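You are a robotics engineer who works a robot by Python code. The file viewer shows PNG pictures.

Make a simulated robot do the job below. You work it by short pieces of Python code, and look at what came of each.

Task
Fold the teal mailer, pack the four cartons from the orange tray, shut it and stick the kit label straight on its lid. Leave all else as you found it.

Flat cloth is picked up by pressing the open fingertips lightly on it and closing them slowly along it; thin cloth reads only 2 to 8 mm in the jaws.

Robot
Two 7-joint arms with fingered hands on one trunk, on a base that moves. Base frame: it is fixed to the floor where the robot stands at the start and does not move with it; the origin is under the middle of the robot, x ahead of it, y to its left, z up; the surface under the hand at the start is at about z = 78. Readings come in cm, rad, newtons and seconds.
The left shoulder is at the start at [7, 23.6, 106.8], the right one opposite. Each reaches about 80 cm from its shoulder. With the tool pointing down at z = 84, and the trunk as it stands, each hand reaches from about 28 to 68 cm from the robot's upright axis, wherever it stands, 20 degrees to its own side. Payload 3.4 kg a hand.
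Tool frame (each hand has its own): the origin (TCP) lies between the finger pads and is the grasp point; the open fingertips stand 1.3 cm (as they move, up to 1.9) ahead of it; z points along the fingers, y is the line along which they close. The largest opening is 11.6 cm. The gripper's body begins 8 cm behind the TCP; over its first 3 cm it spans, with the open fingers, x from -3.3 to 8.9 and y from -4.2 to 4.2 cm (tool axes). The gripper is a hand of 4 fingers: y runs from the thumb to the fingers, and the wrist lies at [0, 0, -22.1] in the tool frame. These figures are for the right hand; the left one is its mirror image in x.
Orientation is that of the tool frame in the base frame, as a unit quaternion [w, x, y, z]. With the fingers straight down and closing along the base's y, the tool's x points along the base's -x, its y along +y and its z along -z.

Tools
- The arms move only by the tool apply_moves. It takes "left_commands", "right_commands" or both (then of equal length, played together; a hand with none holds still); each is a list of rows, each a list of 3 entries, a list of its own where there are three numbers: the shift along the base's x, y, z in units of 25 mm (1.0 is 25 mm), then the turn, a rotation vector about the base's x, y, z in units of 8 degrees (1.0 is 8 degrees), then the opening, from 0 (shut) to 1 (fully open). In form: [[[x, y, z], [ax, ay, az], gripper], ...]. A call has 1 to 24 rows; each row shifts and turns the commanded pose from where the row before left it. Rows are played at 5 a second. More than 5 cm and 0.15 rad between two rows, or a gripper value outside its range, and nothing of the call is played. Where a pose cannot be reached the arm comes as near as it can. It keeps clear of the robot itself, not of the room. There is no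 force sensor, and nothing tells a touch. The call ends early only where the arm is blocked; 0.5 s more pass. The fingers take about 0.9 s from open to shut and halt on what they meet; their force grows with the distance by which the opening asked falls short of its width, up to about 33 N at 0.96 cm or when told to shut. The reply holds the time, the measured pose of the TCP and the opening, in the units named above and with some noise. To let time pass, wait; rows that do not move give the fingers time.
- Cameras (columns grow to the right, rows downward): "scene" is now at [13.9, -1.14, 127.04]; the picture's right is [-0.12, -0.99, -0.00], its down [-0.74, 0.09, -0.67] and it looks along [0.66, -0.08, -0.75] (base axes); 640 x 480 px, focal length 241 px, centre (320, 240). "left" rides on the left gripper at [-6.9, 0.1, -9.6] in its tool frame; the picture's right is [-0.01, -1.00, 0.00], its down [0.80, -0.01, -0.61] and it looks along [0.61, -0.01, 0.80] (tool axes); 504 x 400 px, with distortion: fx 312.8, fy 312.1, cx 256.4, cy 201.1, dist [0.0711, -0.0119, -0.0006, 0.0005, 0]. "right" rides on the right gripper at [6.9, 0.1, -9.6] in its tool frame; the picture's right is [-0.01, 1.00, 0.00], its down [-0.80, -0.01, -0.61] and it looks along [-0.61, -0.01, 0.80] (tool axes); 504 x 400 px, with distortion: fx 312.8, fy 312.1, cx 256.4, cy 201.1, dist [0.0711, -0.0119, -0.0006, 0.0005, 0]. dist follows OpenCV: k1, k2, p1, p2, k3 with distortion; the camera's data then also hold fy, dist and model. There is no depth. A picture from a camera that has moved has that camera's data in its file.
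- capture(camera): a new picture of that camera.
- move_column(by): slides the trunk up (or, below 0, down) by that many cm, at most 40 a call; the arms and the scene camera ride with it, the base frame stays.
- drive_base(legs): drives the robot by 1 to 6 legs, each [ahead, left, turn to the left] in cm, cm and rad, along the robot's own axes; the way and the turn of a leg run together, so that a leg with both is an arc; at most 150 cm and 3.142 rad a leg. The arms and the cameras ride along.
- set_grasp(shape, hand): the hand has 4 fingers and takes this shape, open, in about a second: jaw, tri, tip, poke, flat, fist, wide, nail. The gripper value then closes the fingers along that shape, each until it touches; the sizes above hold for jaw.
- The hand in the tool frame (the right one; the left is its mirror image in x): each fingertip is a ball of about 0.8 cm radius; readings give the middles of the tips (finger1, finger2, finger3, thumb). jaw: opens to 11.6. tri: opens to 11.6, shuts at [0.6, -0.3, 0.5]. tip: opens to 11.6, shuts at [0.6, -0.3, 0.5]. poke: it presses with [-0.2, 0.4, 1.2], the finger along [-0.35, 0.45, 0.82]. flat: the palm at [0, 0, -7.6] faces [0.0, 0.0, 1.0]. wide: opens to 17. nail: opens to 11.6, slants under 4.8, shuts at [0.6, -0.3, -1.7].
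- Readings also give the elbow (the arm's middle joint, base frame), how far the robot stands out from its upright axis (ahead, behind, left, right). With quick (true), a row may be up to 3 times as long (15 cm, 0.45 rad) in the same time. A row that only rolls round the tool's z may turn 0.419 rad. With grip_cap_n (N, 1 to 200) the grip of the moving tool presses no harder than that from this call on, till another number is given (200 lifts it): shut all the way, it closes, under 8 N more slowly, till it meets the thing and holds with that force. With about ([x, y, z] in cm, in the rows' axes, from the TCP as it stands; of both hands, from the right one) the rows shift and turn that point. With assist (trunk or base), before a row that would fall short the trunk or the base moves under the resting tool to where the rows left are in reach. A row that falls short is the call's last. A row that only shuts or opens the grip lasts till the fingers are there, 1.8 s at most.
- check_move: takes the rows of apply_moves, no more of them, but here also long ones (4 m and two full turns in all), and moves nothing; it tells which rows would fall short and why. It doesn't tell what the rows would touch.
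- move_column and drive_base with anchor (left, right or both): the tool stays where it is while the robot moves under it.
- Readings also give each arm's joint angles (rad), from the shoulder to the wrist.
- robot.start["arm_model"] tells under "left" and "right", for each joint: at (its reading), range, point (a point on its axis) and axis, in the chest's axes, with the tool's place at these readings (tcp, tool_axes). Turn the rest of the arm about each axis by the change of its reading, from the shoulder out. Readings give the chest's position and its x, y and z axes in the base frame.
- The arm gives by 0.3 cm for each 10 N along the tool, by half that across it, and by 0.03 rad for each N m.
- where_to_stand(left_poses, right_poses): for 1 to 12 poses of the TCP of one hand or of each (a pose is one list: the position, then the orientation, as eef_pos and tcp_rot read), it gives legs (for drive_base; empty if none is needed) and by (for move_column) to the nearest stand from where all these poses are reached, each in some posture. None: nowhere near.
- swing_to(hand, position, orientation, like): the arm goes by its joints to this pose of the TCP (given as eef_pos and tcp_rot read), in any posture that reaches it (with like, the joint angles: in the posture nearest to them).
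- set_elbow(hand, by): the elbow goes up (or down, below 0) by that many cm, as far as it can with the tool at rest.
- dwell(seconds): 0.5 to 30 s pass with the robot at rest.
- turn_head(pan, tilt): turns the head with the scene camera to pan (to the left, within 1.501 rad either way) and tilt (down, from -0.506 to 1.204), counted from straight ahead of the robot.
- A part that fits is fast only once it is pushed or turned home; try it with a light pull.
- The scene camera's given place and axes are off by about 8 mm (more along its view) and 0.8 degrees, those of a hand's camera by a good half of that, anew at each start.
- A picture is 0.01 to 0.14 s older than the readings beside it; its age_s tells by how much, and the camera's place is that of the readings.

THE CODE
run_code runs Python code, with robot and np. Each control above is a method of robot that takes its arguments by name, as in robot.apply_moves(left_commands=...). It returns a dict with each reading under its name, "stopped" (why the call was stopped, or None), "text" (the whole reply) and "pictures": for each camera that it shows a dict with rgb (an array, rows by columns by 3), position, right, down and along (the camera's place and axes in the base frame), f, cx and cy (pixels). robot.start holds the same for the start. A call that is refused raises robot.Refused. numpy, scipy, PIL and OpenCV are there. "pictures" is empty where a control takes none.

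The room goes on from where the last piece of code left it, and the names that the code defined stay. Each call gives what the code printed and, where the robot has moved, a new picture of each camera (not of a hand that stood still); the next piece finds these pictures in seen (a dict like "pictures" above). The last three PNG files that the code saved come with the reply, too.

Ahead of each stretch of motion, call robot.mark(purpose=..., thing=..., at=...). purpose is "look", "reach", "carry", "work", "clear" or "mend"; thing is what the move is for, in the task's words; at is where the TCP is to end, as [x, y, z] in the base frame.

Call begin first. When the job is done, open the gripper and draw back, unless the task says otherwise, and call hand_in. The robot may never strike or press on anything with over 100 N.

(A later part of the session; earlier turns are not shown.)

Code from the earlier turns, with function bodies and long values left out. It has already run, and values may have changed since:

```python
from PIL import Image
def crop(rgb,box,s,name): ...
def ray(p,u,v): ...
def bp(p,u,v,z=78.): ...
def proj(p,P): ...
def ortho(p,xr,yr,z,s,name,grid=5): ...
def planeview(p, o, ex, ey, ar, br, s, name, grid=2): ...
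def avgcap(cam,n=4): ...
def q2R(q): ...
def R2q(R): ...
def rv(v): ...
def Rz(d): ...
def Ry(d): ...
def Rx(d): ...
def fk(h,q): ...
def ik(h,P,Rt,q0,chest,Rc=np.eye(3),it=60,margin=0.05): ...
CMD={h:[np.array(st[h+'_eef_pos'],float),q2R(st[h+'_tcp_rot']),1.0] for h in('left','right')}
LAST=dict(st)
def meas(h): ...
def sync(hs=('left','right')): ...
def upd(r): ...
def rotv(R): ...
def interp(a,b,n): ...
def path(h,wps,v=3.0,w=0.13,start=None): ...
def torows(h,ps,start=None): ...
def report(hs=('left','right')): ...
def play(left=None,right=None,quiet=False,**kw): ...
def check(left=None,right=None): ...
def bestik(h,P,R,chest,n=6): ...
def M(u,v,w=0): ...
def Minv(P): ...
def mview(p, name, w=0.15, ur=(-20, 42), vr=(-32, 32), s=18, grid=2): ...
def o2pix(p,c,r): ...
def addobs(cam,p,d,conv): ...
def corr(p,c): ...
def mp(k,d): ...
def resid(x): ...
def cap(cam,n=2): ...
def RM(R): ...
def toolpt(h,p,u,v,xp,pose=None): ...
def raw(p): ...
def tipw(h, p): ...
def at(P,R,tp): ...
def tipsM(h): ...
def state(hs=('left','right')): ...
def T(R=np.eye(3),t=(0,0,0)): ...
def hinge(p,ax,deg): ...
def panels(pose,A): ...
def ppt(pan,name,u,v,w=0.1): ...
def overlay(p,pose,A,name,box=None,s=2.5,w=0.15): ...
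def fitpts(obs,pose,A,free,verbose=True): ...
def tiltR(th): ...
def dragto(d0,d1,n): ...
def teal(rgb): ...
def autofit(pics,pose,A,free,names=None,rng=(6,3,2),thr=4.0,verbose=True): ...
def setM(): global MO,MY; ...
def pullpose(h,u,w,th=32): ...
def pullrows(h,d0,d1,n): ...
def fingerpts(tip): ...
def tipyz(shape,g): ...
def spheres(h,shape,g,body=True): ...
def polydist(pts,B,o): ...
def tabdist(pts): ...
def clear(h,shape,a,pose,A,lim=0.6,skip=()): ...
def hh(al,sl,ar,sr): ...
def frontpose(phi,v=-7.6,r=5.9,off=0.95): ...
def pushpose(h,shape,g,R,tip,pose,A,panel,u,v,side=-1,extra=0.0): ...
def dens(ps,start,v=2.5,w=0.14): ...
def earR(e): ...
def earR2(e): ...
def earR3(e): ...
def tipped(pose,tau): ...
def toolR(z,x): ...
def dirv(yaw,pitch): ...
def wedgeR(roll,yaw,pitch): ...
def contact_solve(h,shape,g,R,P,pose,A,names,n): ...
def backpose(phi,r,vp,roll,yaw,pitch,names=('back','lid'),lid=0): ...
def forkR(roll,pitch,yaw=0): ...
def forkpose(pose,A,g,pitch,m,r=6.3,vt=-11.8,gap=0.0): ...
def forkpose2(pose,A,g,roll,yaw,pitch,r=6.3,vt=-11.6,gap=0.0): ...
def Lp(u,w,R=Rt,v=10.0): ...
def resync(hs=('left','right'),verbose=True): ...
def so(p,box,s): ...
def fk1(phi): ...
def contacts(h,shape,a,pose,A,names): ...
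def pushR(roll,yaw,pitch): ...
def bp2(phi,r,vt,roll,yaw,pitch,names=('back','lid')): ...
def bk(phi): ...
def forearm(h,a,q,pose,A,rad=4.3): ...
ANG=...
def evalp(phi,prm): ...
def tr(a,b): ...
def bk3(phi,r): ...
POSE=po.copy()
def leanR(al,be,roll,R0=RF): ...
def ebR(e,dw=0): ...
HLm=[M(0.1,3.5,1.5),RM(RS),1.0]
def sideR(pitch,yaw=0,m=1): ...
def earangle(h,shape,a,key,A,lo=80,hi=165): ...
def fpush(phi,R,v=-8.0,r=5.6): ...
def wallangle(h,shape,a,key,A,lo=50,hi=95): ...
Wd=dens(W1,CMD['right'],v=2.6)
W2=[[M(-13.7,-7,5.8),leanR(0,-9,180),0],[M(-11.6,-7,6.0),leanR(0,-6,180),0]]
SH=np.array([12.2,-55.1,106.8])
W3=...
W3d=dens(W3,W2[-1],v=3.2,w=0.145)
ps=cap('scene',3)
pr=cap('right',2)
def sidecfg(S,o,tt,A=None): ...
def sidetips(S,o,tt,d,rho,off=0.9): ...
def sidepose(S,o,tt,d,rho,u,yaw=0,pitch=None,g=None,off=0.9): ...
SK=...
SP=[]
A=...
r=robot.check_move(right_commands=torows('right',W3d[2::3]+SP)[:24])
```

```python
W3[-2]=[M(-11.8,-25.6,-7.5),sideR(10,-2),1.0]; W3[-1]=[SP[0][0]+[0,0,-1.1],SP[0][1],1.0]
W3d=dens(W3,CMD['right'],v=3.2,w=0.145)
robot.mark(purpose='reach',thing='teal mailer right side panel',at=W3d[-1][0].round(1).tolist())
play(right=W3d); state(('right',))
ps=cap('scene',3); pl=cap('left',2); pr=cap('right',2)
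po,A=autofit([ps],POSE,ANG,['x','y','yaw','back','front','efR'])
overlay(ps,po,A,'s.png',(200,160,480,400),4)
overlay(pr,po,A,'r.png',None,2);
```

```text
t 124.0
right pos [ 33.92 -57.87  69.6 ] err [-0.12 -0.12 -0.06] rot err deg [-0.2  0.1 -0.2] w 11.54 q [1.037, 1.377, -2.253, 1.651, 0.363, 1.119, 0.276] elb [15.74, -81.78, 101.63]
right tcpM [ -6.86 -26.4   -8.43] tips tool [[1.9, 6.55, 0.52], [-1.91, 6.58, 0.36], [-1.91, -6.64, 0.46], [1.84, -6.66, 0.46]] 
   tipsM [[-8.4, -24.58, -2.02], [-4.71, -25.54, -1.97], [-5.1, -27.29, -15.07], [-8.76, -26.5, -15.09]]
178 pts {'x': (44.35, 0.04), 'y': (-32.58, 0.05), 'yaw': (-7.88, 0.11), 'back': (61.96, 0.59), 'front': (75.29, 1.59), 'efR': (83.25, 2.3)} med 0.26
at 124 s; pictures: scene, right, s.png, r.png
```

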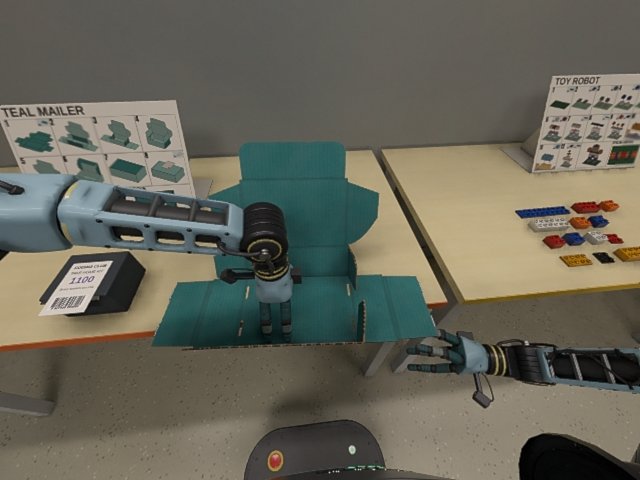

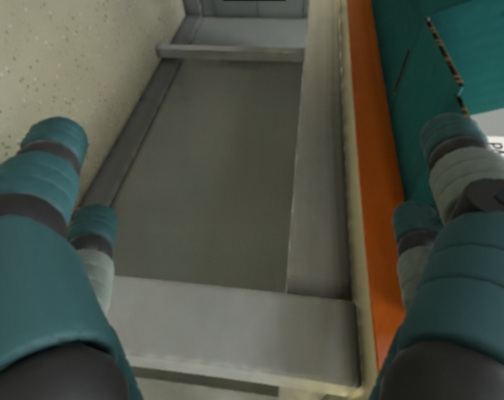

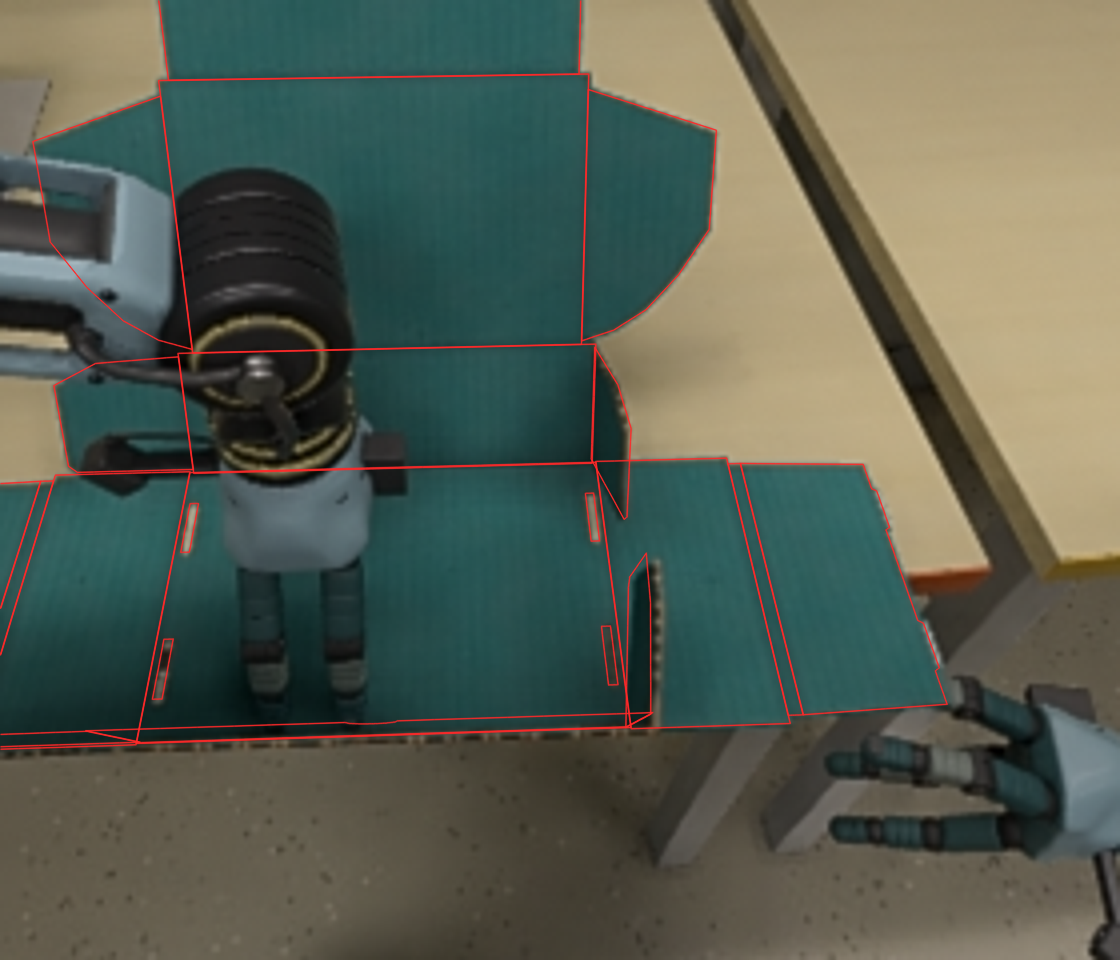

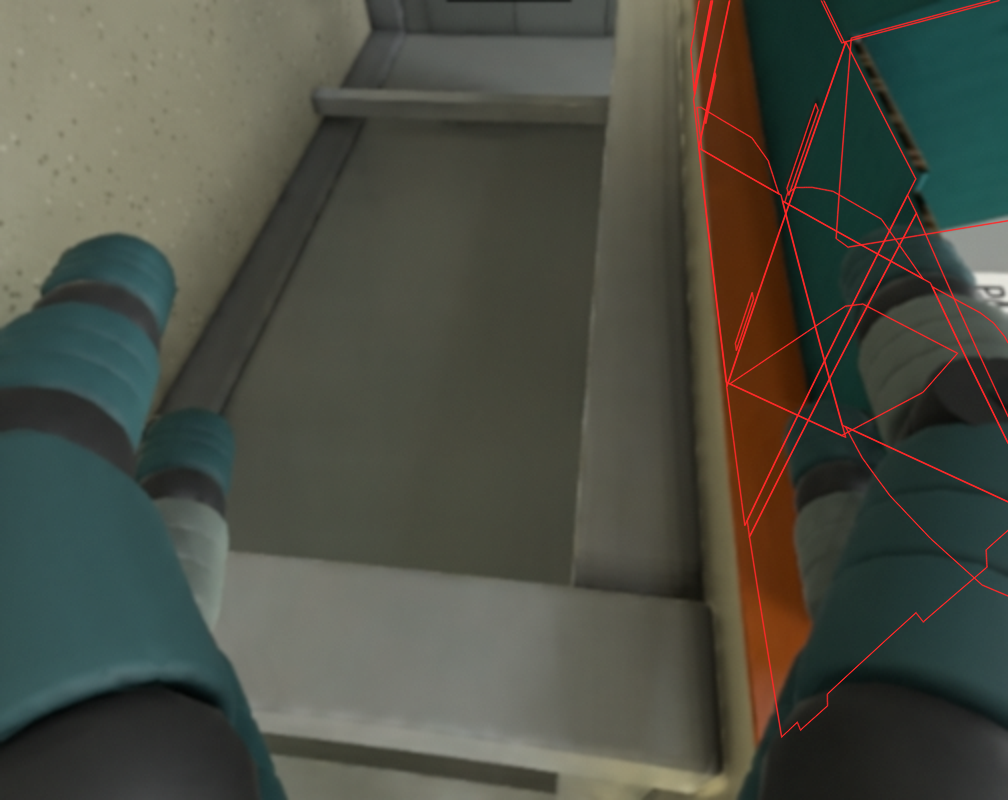

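```python
ANG.update(front=70.5,back=62,ebR=85,efR=82)
robot.mark(purpose='work',thing='teal mailer right side wall',at=SP[7][0].round(1).tolist())
play(right=dens(SP[:8],CMD['right'],v=2.2)); state()
ps=cap('scene',3); pl=cap('left',2); pr=cap('right',2)
A=sidecfg('R',67,34)
overlay(ps,POSE,A,'s.png',(200,160,480,400),4)
overlay(pr,POSE,A,'r.png',None,2);
```

```text
t 127.6
right pos [ 37.74 -48.23  86.53] err [-0.27  0.01  0.06] rot err deg [-0.2 -0.4  0.4] w 8.12 q [1.237, 1.6, -1.857, 2.173, -0.113, 0.862, 1.014] elb [12.21, -82.21, 105.23]
left tcpM [0.32 3.34 1.36] tips tool [[-1.91, 6.48, 0.53], [1.97, 6.3, 0.65], [1.88, -6.74, 0.37], [-1.88, -6.73, 0.33]] 
   tipsM [[-6.19, 5.17, 0.87], [-5.96, 1.29, 0.75], [7.08, 1.55, 0.95], [7.02, 5.31, 0.99]]
right tcpM [ -4.36 -16.34   8.5 ] tips tool [[1.85, 4.89, 0.47], [-1.88, 5.4, 0.34], [-1.89, -4.81, 0.46], [1.92, -4.82, 0.5]] 
   tipsM [[-6.26, -15.19, 13.26], [-2.53, -15.23, 13.81], [-2.44, -16.55, 3.69], [-6.25, -16.53, 3.64]]
at 128 s; pictures: scene, right, s.png, r.png
```

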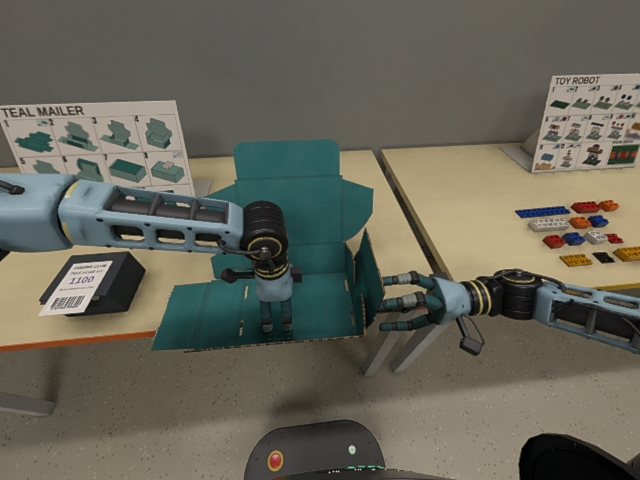

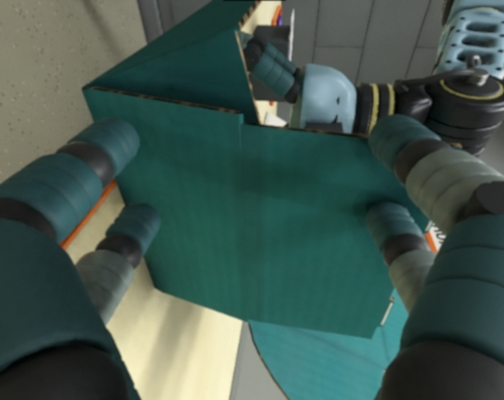

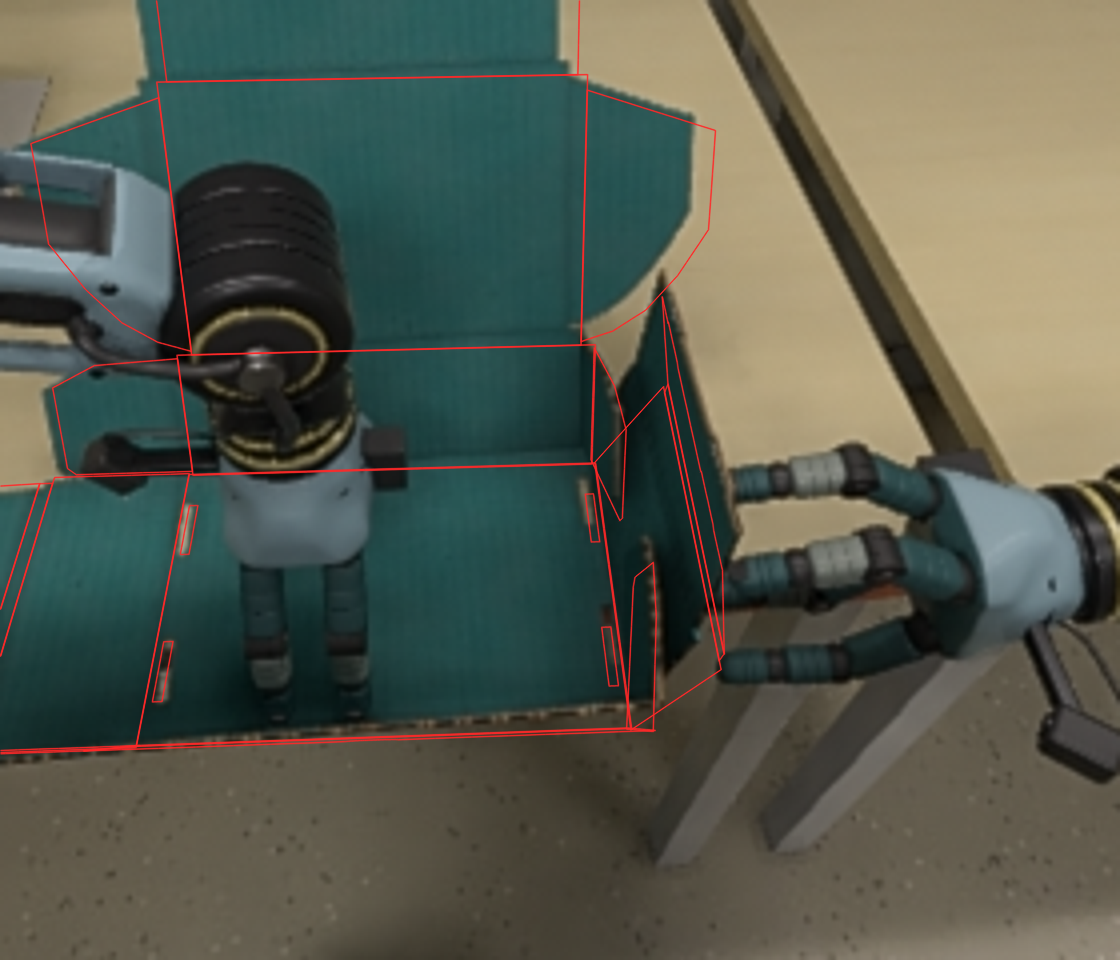

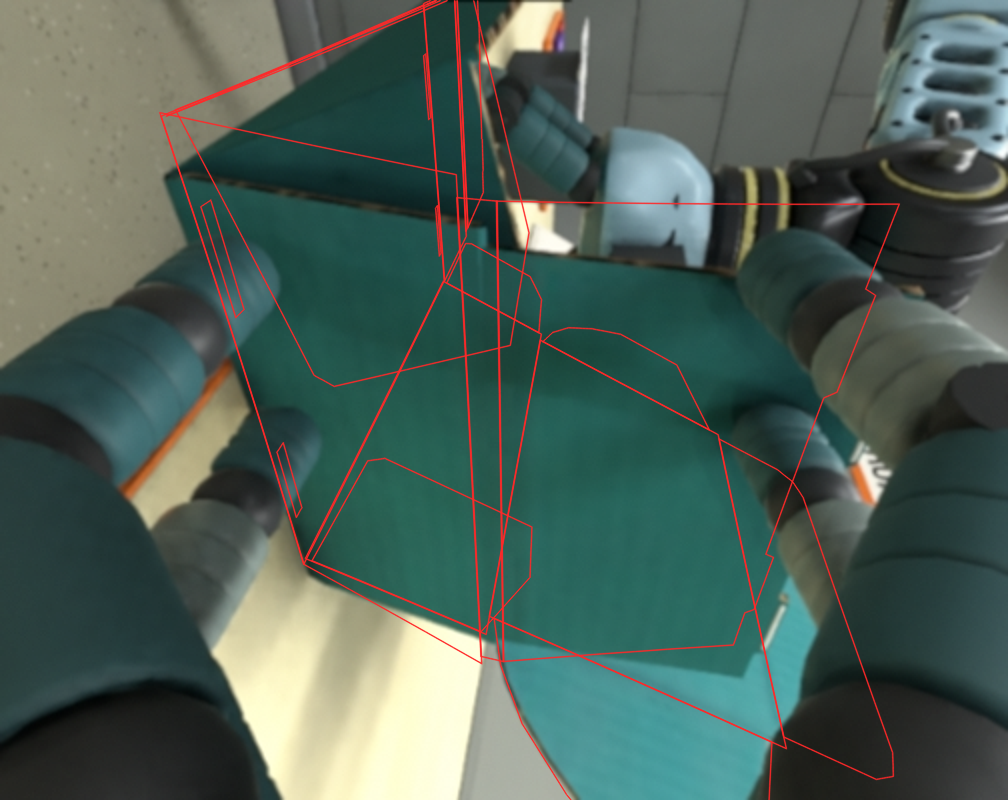

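```python
crop(pr,(60,20,460,360),3.2,'r.png') if False else None
Image.fromarray(pr['rgb']).crop((60,0,460,360)).resize((1280,1152),Image.BICUBIC).save('r.png')
po=POSE.copy(); po[3]+=3.5
A=sidecfg('R',76,14)
po,A=autofit([ps,pl],po,A,['x','y','yaw','back'],names=('iL','oL','sL','tuck','dL','dR','ebL','lid'),rng=(8,6,3,2))
overlay(ps,po,A,'s.png',(140,130,480,400),4)
overlay(pl,po,A,'l.png',None,2);
```

```text
98 pts {'x': (44.97, 0.08), 'y': (-32.69, 0.09), 'yaw': (-4.89, 0.21), 'back': (62.25, 0.73)} med 0.26
at 128 s; pictures: r.png, s.png, l.png
```

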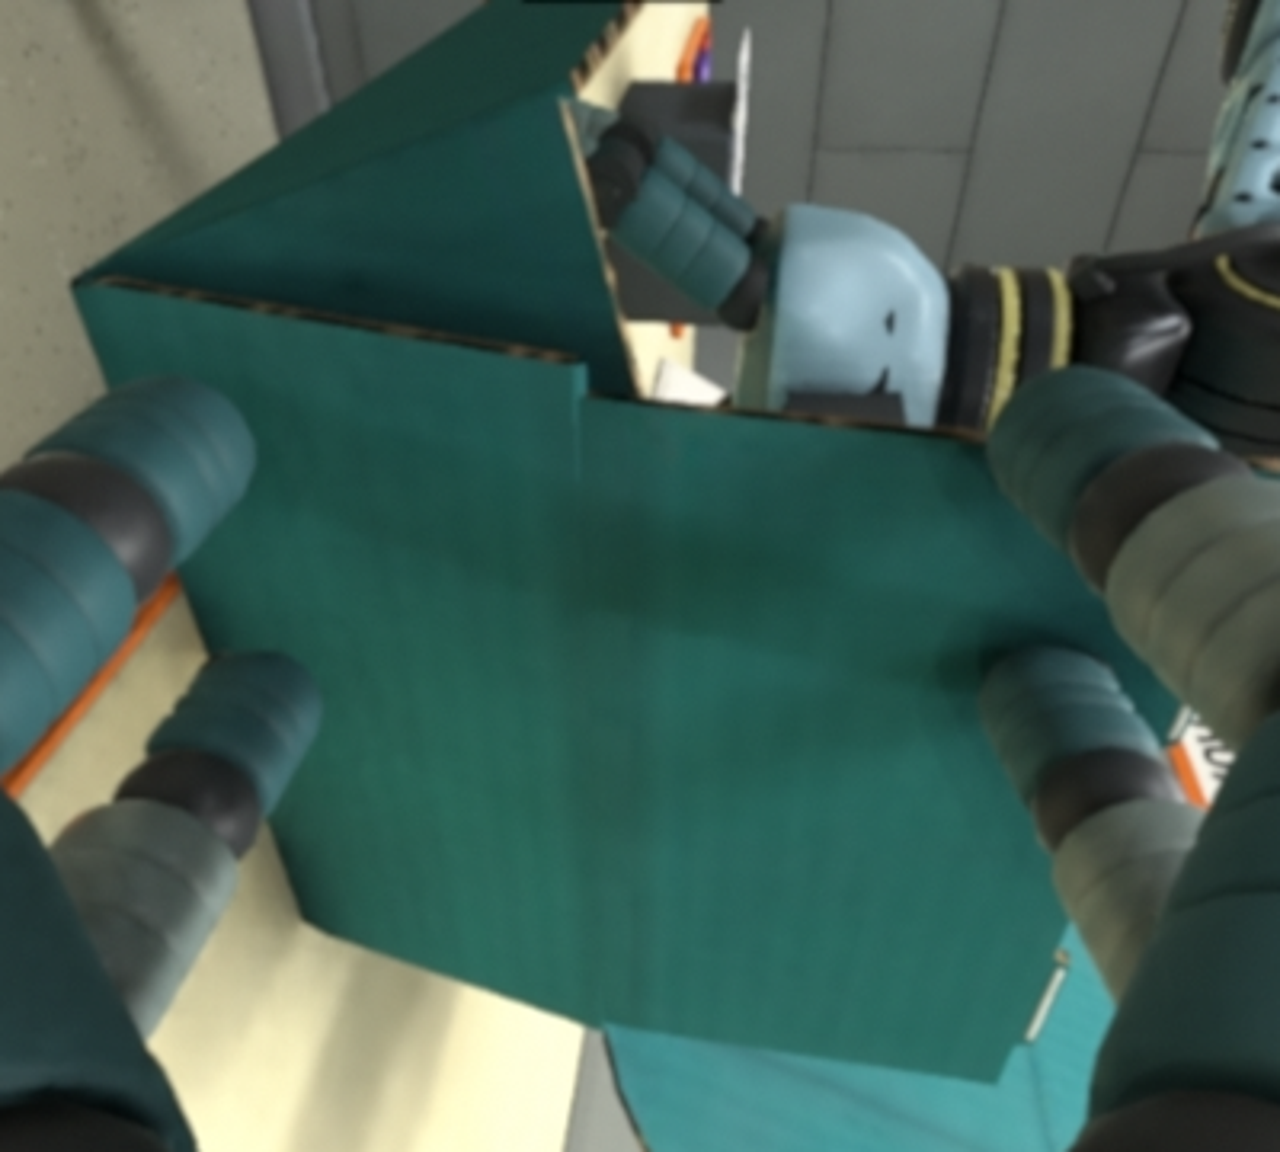

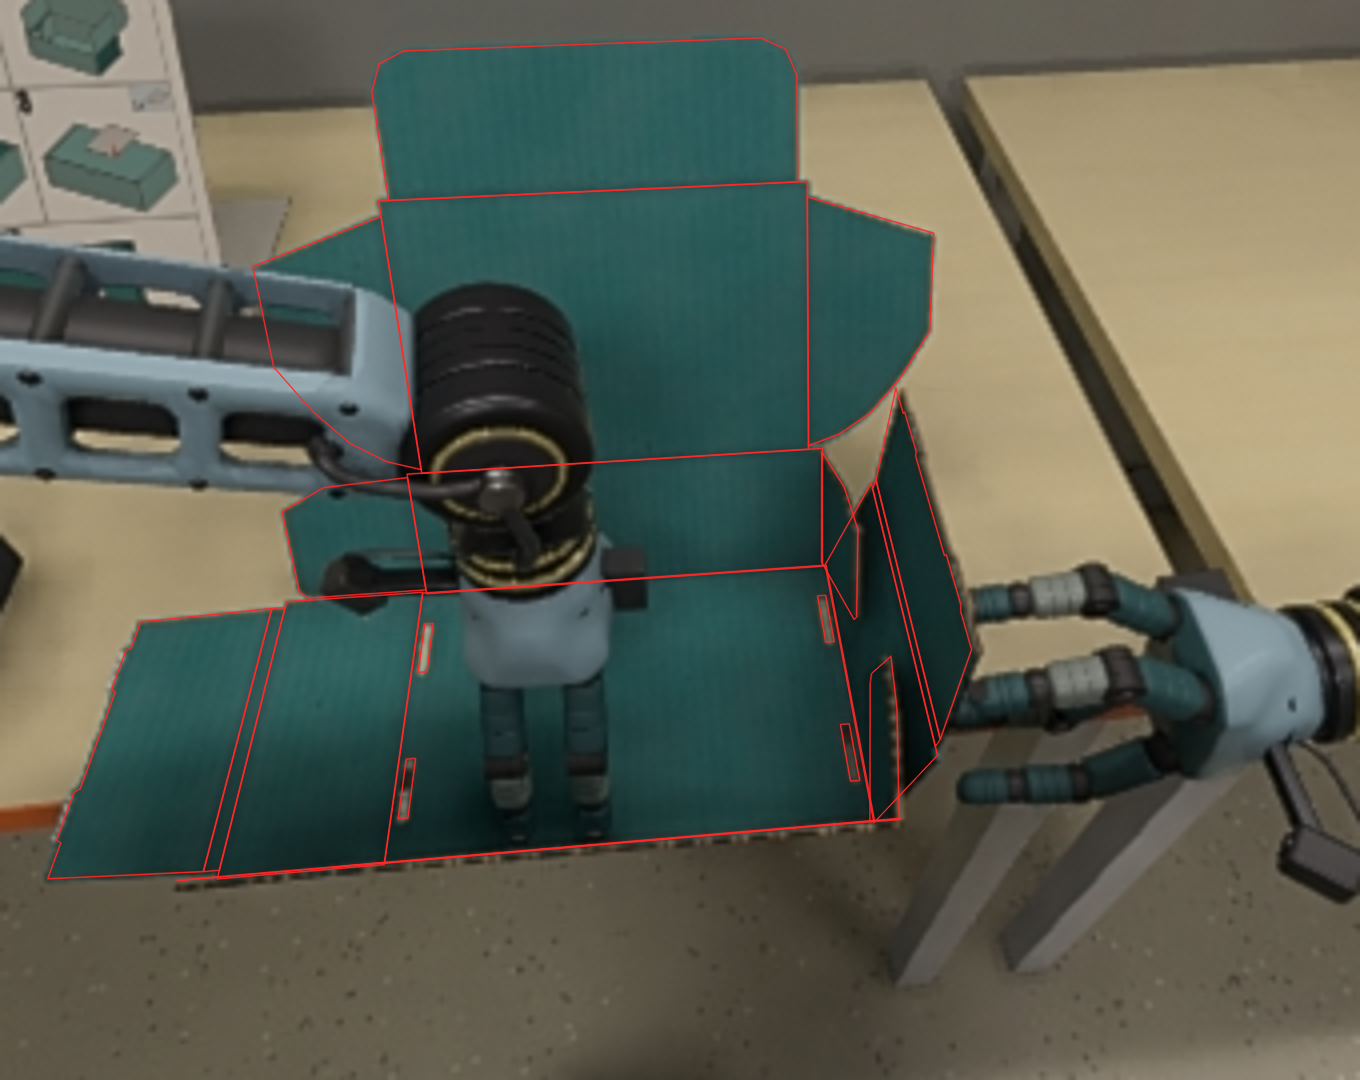

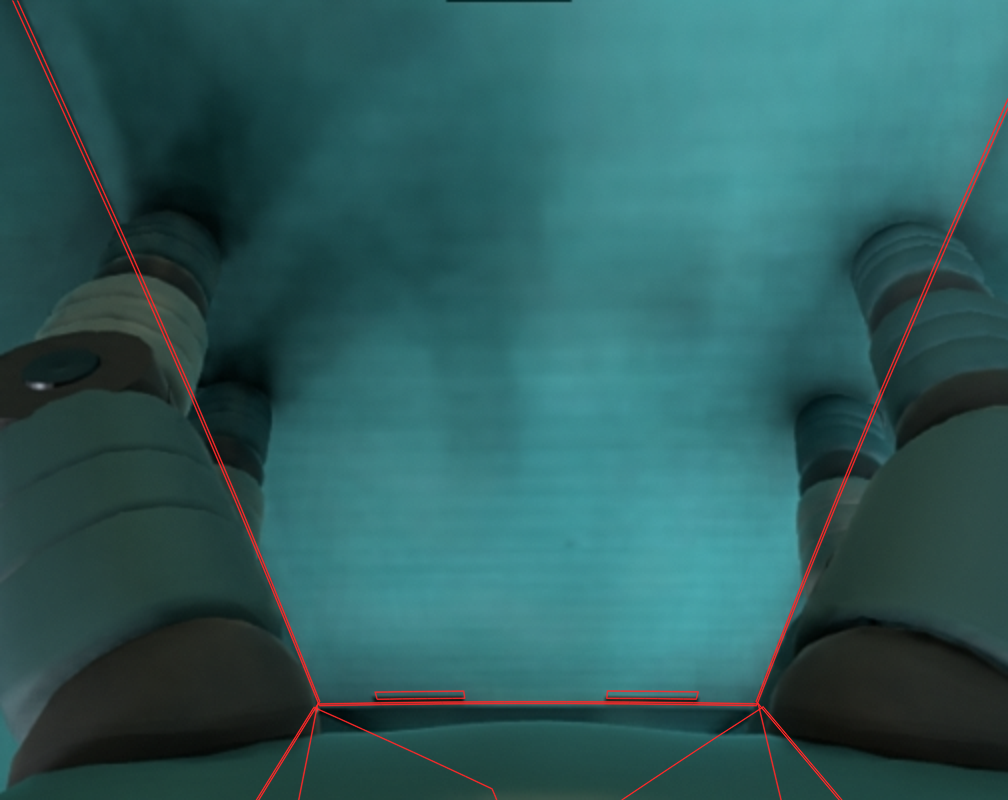

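```python
o=so(pr,(60,0,460,360),3.2)
obs=[o('oR',-7.78,-12.05,78,285),o('oR',-7.78,-19.93,586,362),o('oR',7.78,-12.05,303,918),o('oR',7.78,-19.93,602,1030),o('iR',7.09,-28.01,995,1082),o('front',-15.38,-11.82,570,90),o('iR',5.4,-28.01,1015,1043),o('iR',2.85,-28.26,1069,953)]
p2,A2=fitpts(obs,po,A,['x','y','yaw','oR','sR','iR','front'])
p3,A3=fitpts(obs,po,A,['oR','sR','iR','front'])
overlay(pr,p2,A2,'r.png',None,2);
```

```text
{'x': (44.89, 0.1), 'y': (-32.7, 0.07), 'yaw': (-5.17, 0.36), 'oR': (76.13, 0.68), 'sR': (-2.19, 16.04), 'iR': (14.47, 17.23), 'front': (70.17, 0.47)} res [-0.1 -2.8  0.2  0.7  1.4  1.3  2.   0.1  0.6 -0.1  0.6 -0.2  0.3 -1.7 -1.4  3.3]
{'oR': (76.52, 0.5), 'sR': (7.91, 63.02), 'iR': (2.83, 69.06), 'front': (69.07, 0.27)} res [ 0.7  0.7  0.8  4.2  2.   1.9  2.4 -0.   0.4 -0.1 -0.9  0.3  0.1 -1.5 -1.7  4. ]
at 128 s; pictures: r.png
```

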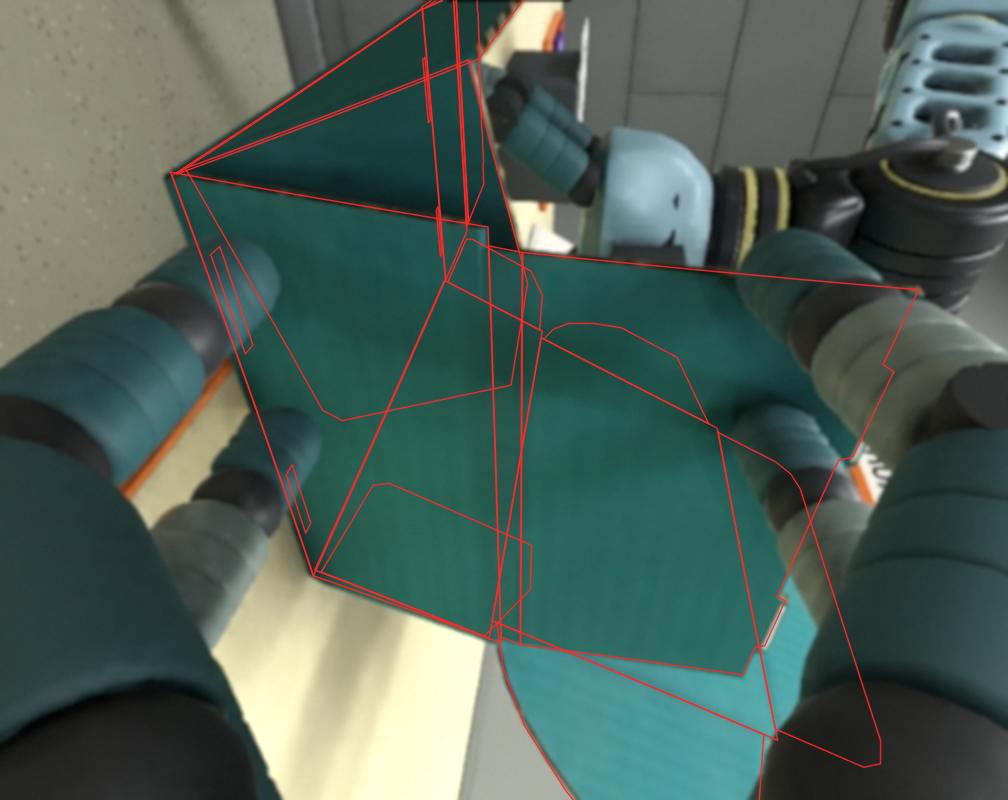

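```python
POSE=np.array([44.92,-32.7,78.03,-5.0,0,0]); setM(); ANG.update(front=70,back=62)
state()
SK=[(84,18,5.6,4.5,-2.6,0,12,0.71),(91,28,5.6,4.5,-2.1,0,None,None),(95,42,5.4,4.5,-1.6,0,None,None),(95,56,5.2,4.5,-1.1,0,None,None),(94,70,5.0,4.5,-0.6,0,None,None)]
SP=[]; HLm=[meas('left')[0],meas('left')[1],1.0]
for k in SK:
    a,p=sidepose('R',*k); A=sidecfg('R',k[0],k[1]); SP.append(a)
    print(k[:2],Minv(a[0]).round(1),round(p),round(a[2],2),clear('right','jaw',a,POSE,A,0.5,skip=('efR','ebR')),hh(HLm,'jaw',a,'jaw'))
Rp=[CMD['right']]+dens(SP,CMD['right'],v=1.6,w=0.11)
robot.mark(purpose='work',thing='teal mailer right side wall',at=SP[-1][0].round(1).tolist())
play(left=[[CMD['left'][0]+[0,0,-0.4],CMD['left'][1],1.0]],right=Rp); state()
ps=cap('scene',3); pl=cap('left',2); pr=cap('right',2)
A=sidecfg('R',94,70)
overlay(ps,POSE,A,'s.png',(200,160,480,400),4)
overlay(pr,POSE,A,'r.png',None,2);
```

```text
left tcpM [-0.19  3.34  1.36] tips tool [[-1.91, 6.48, 0.53], [1.97, 6.3, 0.65], [1.88, -6.74, 0.37], [-1.88, -6.73, 0.33]] 
   tipsM [[-6.6, 5.47, 0.87], [-6.56, 1.58, 0.75], [6.48, 1.23, 0.95], [6.6, 4.98, 0.99]]
right tcpM [ -5.8 -16.1   8.5] tips tool [[1.85, 4.89, 0.47], [-1.88, 5.4, 0.34], [-1.89, -4.81, 0.46], [1.92, -4.82, 0.5]] 
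   tipsM [[-7.64, -14.87, 13.26], [-3.92, -15.08, 13.81], [-3.88, -16.4, 3.69], [-7.69, -16.2, 3.64]]
(84, 18) [ -4.5 -14.1   9.6] 12 0.71 {'iR': (-0.01, 'f-+_0')} (10.6, 'box', 'f-+_0')
(91, 28) [ -4.  -11.8   9.5] 18 0.72 {'oR': (-0.01, 'f--_0'), 'iR': (-0.01, 'f++_0')} (7.7, 'box', 'f-+_0')
(95, 42) [ -3.5 -10.6   9.1] 30 0.69 {'oR': (-0.01, 'f+-_0'), 'iR': (-0.01, 'f-+_0')} (5.5, 'box', 'f-+_0')
(95, 56) [ -3.  -10.1   8.6] 38 0.66 {'oR': (-0.01, 'f--_0'), 'iR': (-0.01, 'f++_0')} (4.5, 'box', 'f-+_0')
(94, 70) [-2.5 -9.9  8.1] 45 0.61 {'oR': (-0.01, 'f--_0'), 'iR': (-0.01, 'f-+_0')} (4.1, 'box', 'f-+_0')
t 130.5
left pos [ 45.38 -29.44  79.59] err [ 0.45 -0.25  1.26] rot err deg [-0.5  0.8  2. ] w 11.55 q [1.801, 0.431, -1.963, 1.932, -1.456, 1.213, 1.401] elb [41.35, -0.45, 111.46]
right pos [ 40.51 -42.21  86.32] err [-1.06  0.14  0.22] rot err deg [ 0.2 -1.2  2.8] w 7.15 q [1.567, 1.29, -1.749, 2.332, -1.18, 0.798, 2.347] elb [20.88, -81.16, 106.47]
left tcpM [0.17 3.29 1.56] tips tool [[-1.91, 6.48, 0.53], [1.9, 5.87, 0.69], [1.89, -6.27, 0.54], [-1.91, -6.52, 0.43]] 
   tipsM [[-6.29, 5.27, 1.09], [-5.73, 1.45, 0.96], [6.41, 1.32, 0.96], [6.71, 5.12, 1.03]]
right tcpM [-3.56 -9.86  8.29] tips tool [[1.89, 4.57, 0.42], [-1.94, 4.51, 0.4], [-1.95, -4.48, 0.52], [1.87, -4.43, 0.46]] 
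   tipsM [[-5.68, -6.43, 11.19], [-1.85, -6.3, 11.24], [-1.41, -12.55, 4.79], [-5.22, -12.74, 4.79]]
at 131 s; pictures: scene, right, left, s.png, r.png
```

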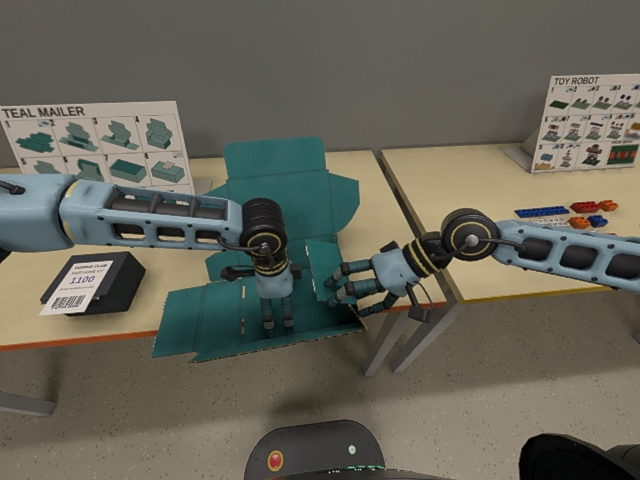

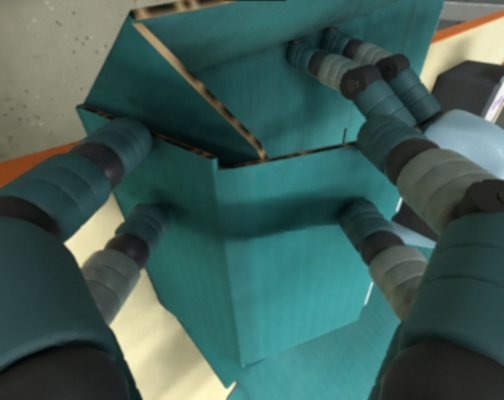

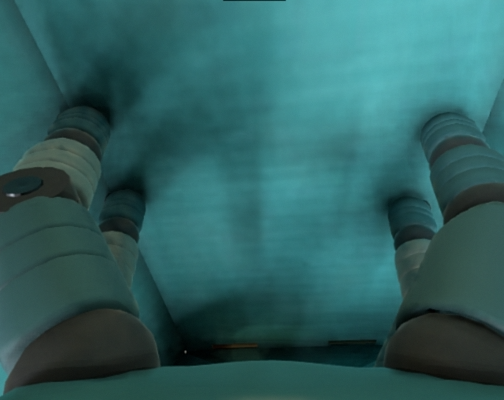

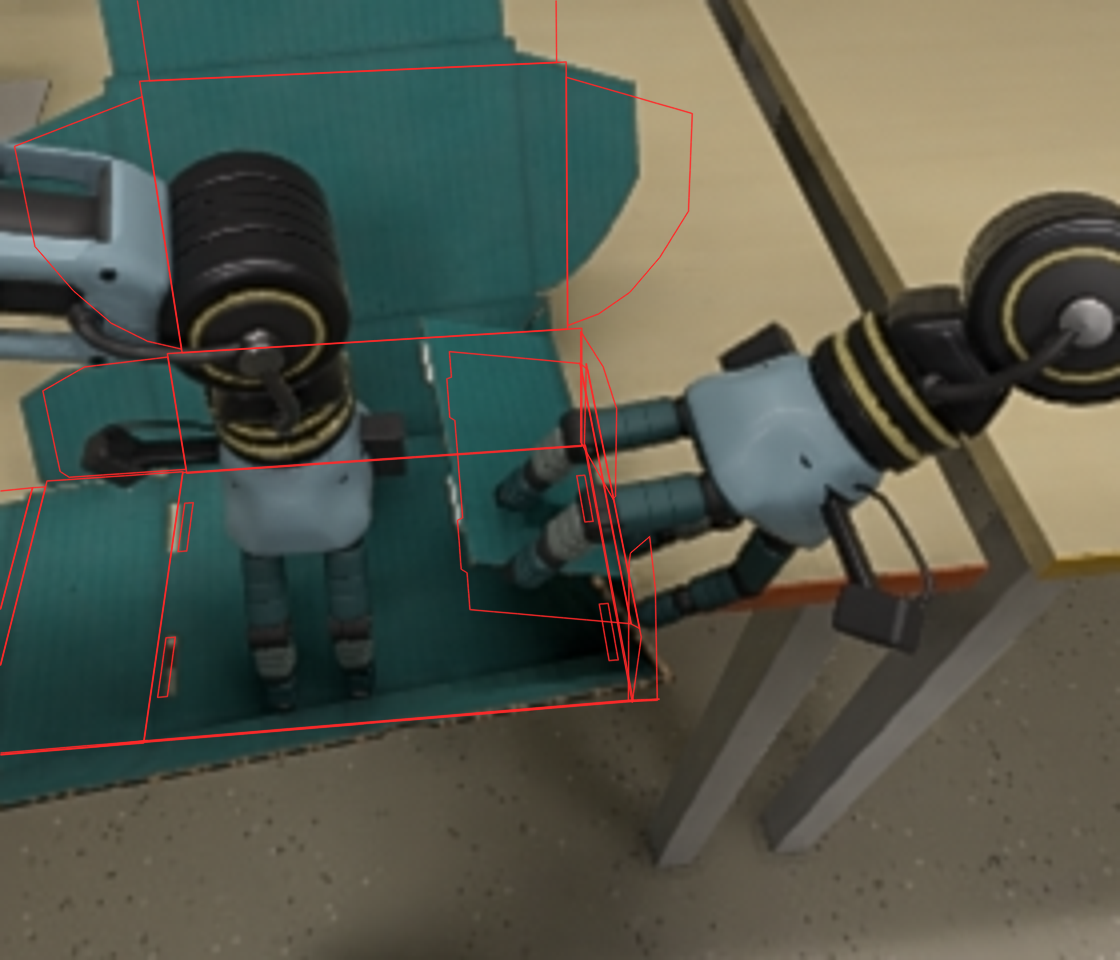

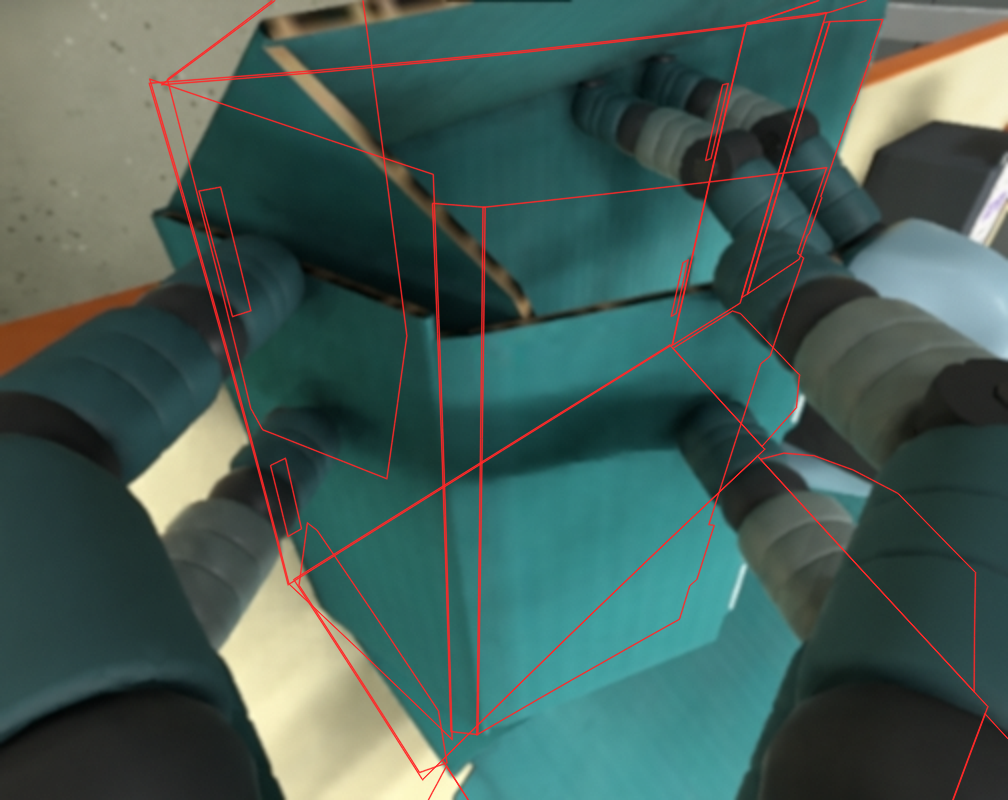

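```python
Image.fromarray(pr['rgb']).crop((50,0,470,400)).resize((1260,1200),Image.BICUBIC).save('r.png')
po=POSE.copy(); po[3]+=6; po[0]+=0.7; po[1]+=0.3
A=sidecfg('R',100,58); A.update(front=55,back=58)
po,A=autofit([ps,pl],po,A,['x','y','yaw','back','front'],names=('iL','oL','sL','tuck','dL','dR','ebL','lid','efL','front'),rng=(10,8,6,3,2))
overlay(ps,po,A,'s.png',(140,130,480,400),4)
overlay(pl,po,A,'l.png',None,2);
```

```text
120 pts {'x': (46.33, 0.07), 'y': (-32.57, 0.08), 'yaw': (1.21, 0.17), 'back': (58.64, 0.78), 'front': (58.62, 0.57)} med 0.26
at 131 s; pictures: r.png, s.png, l.png
```

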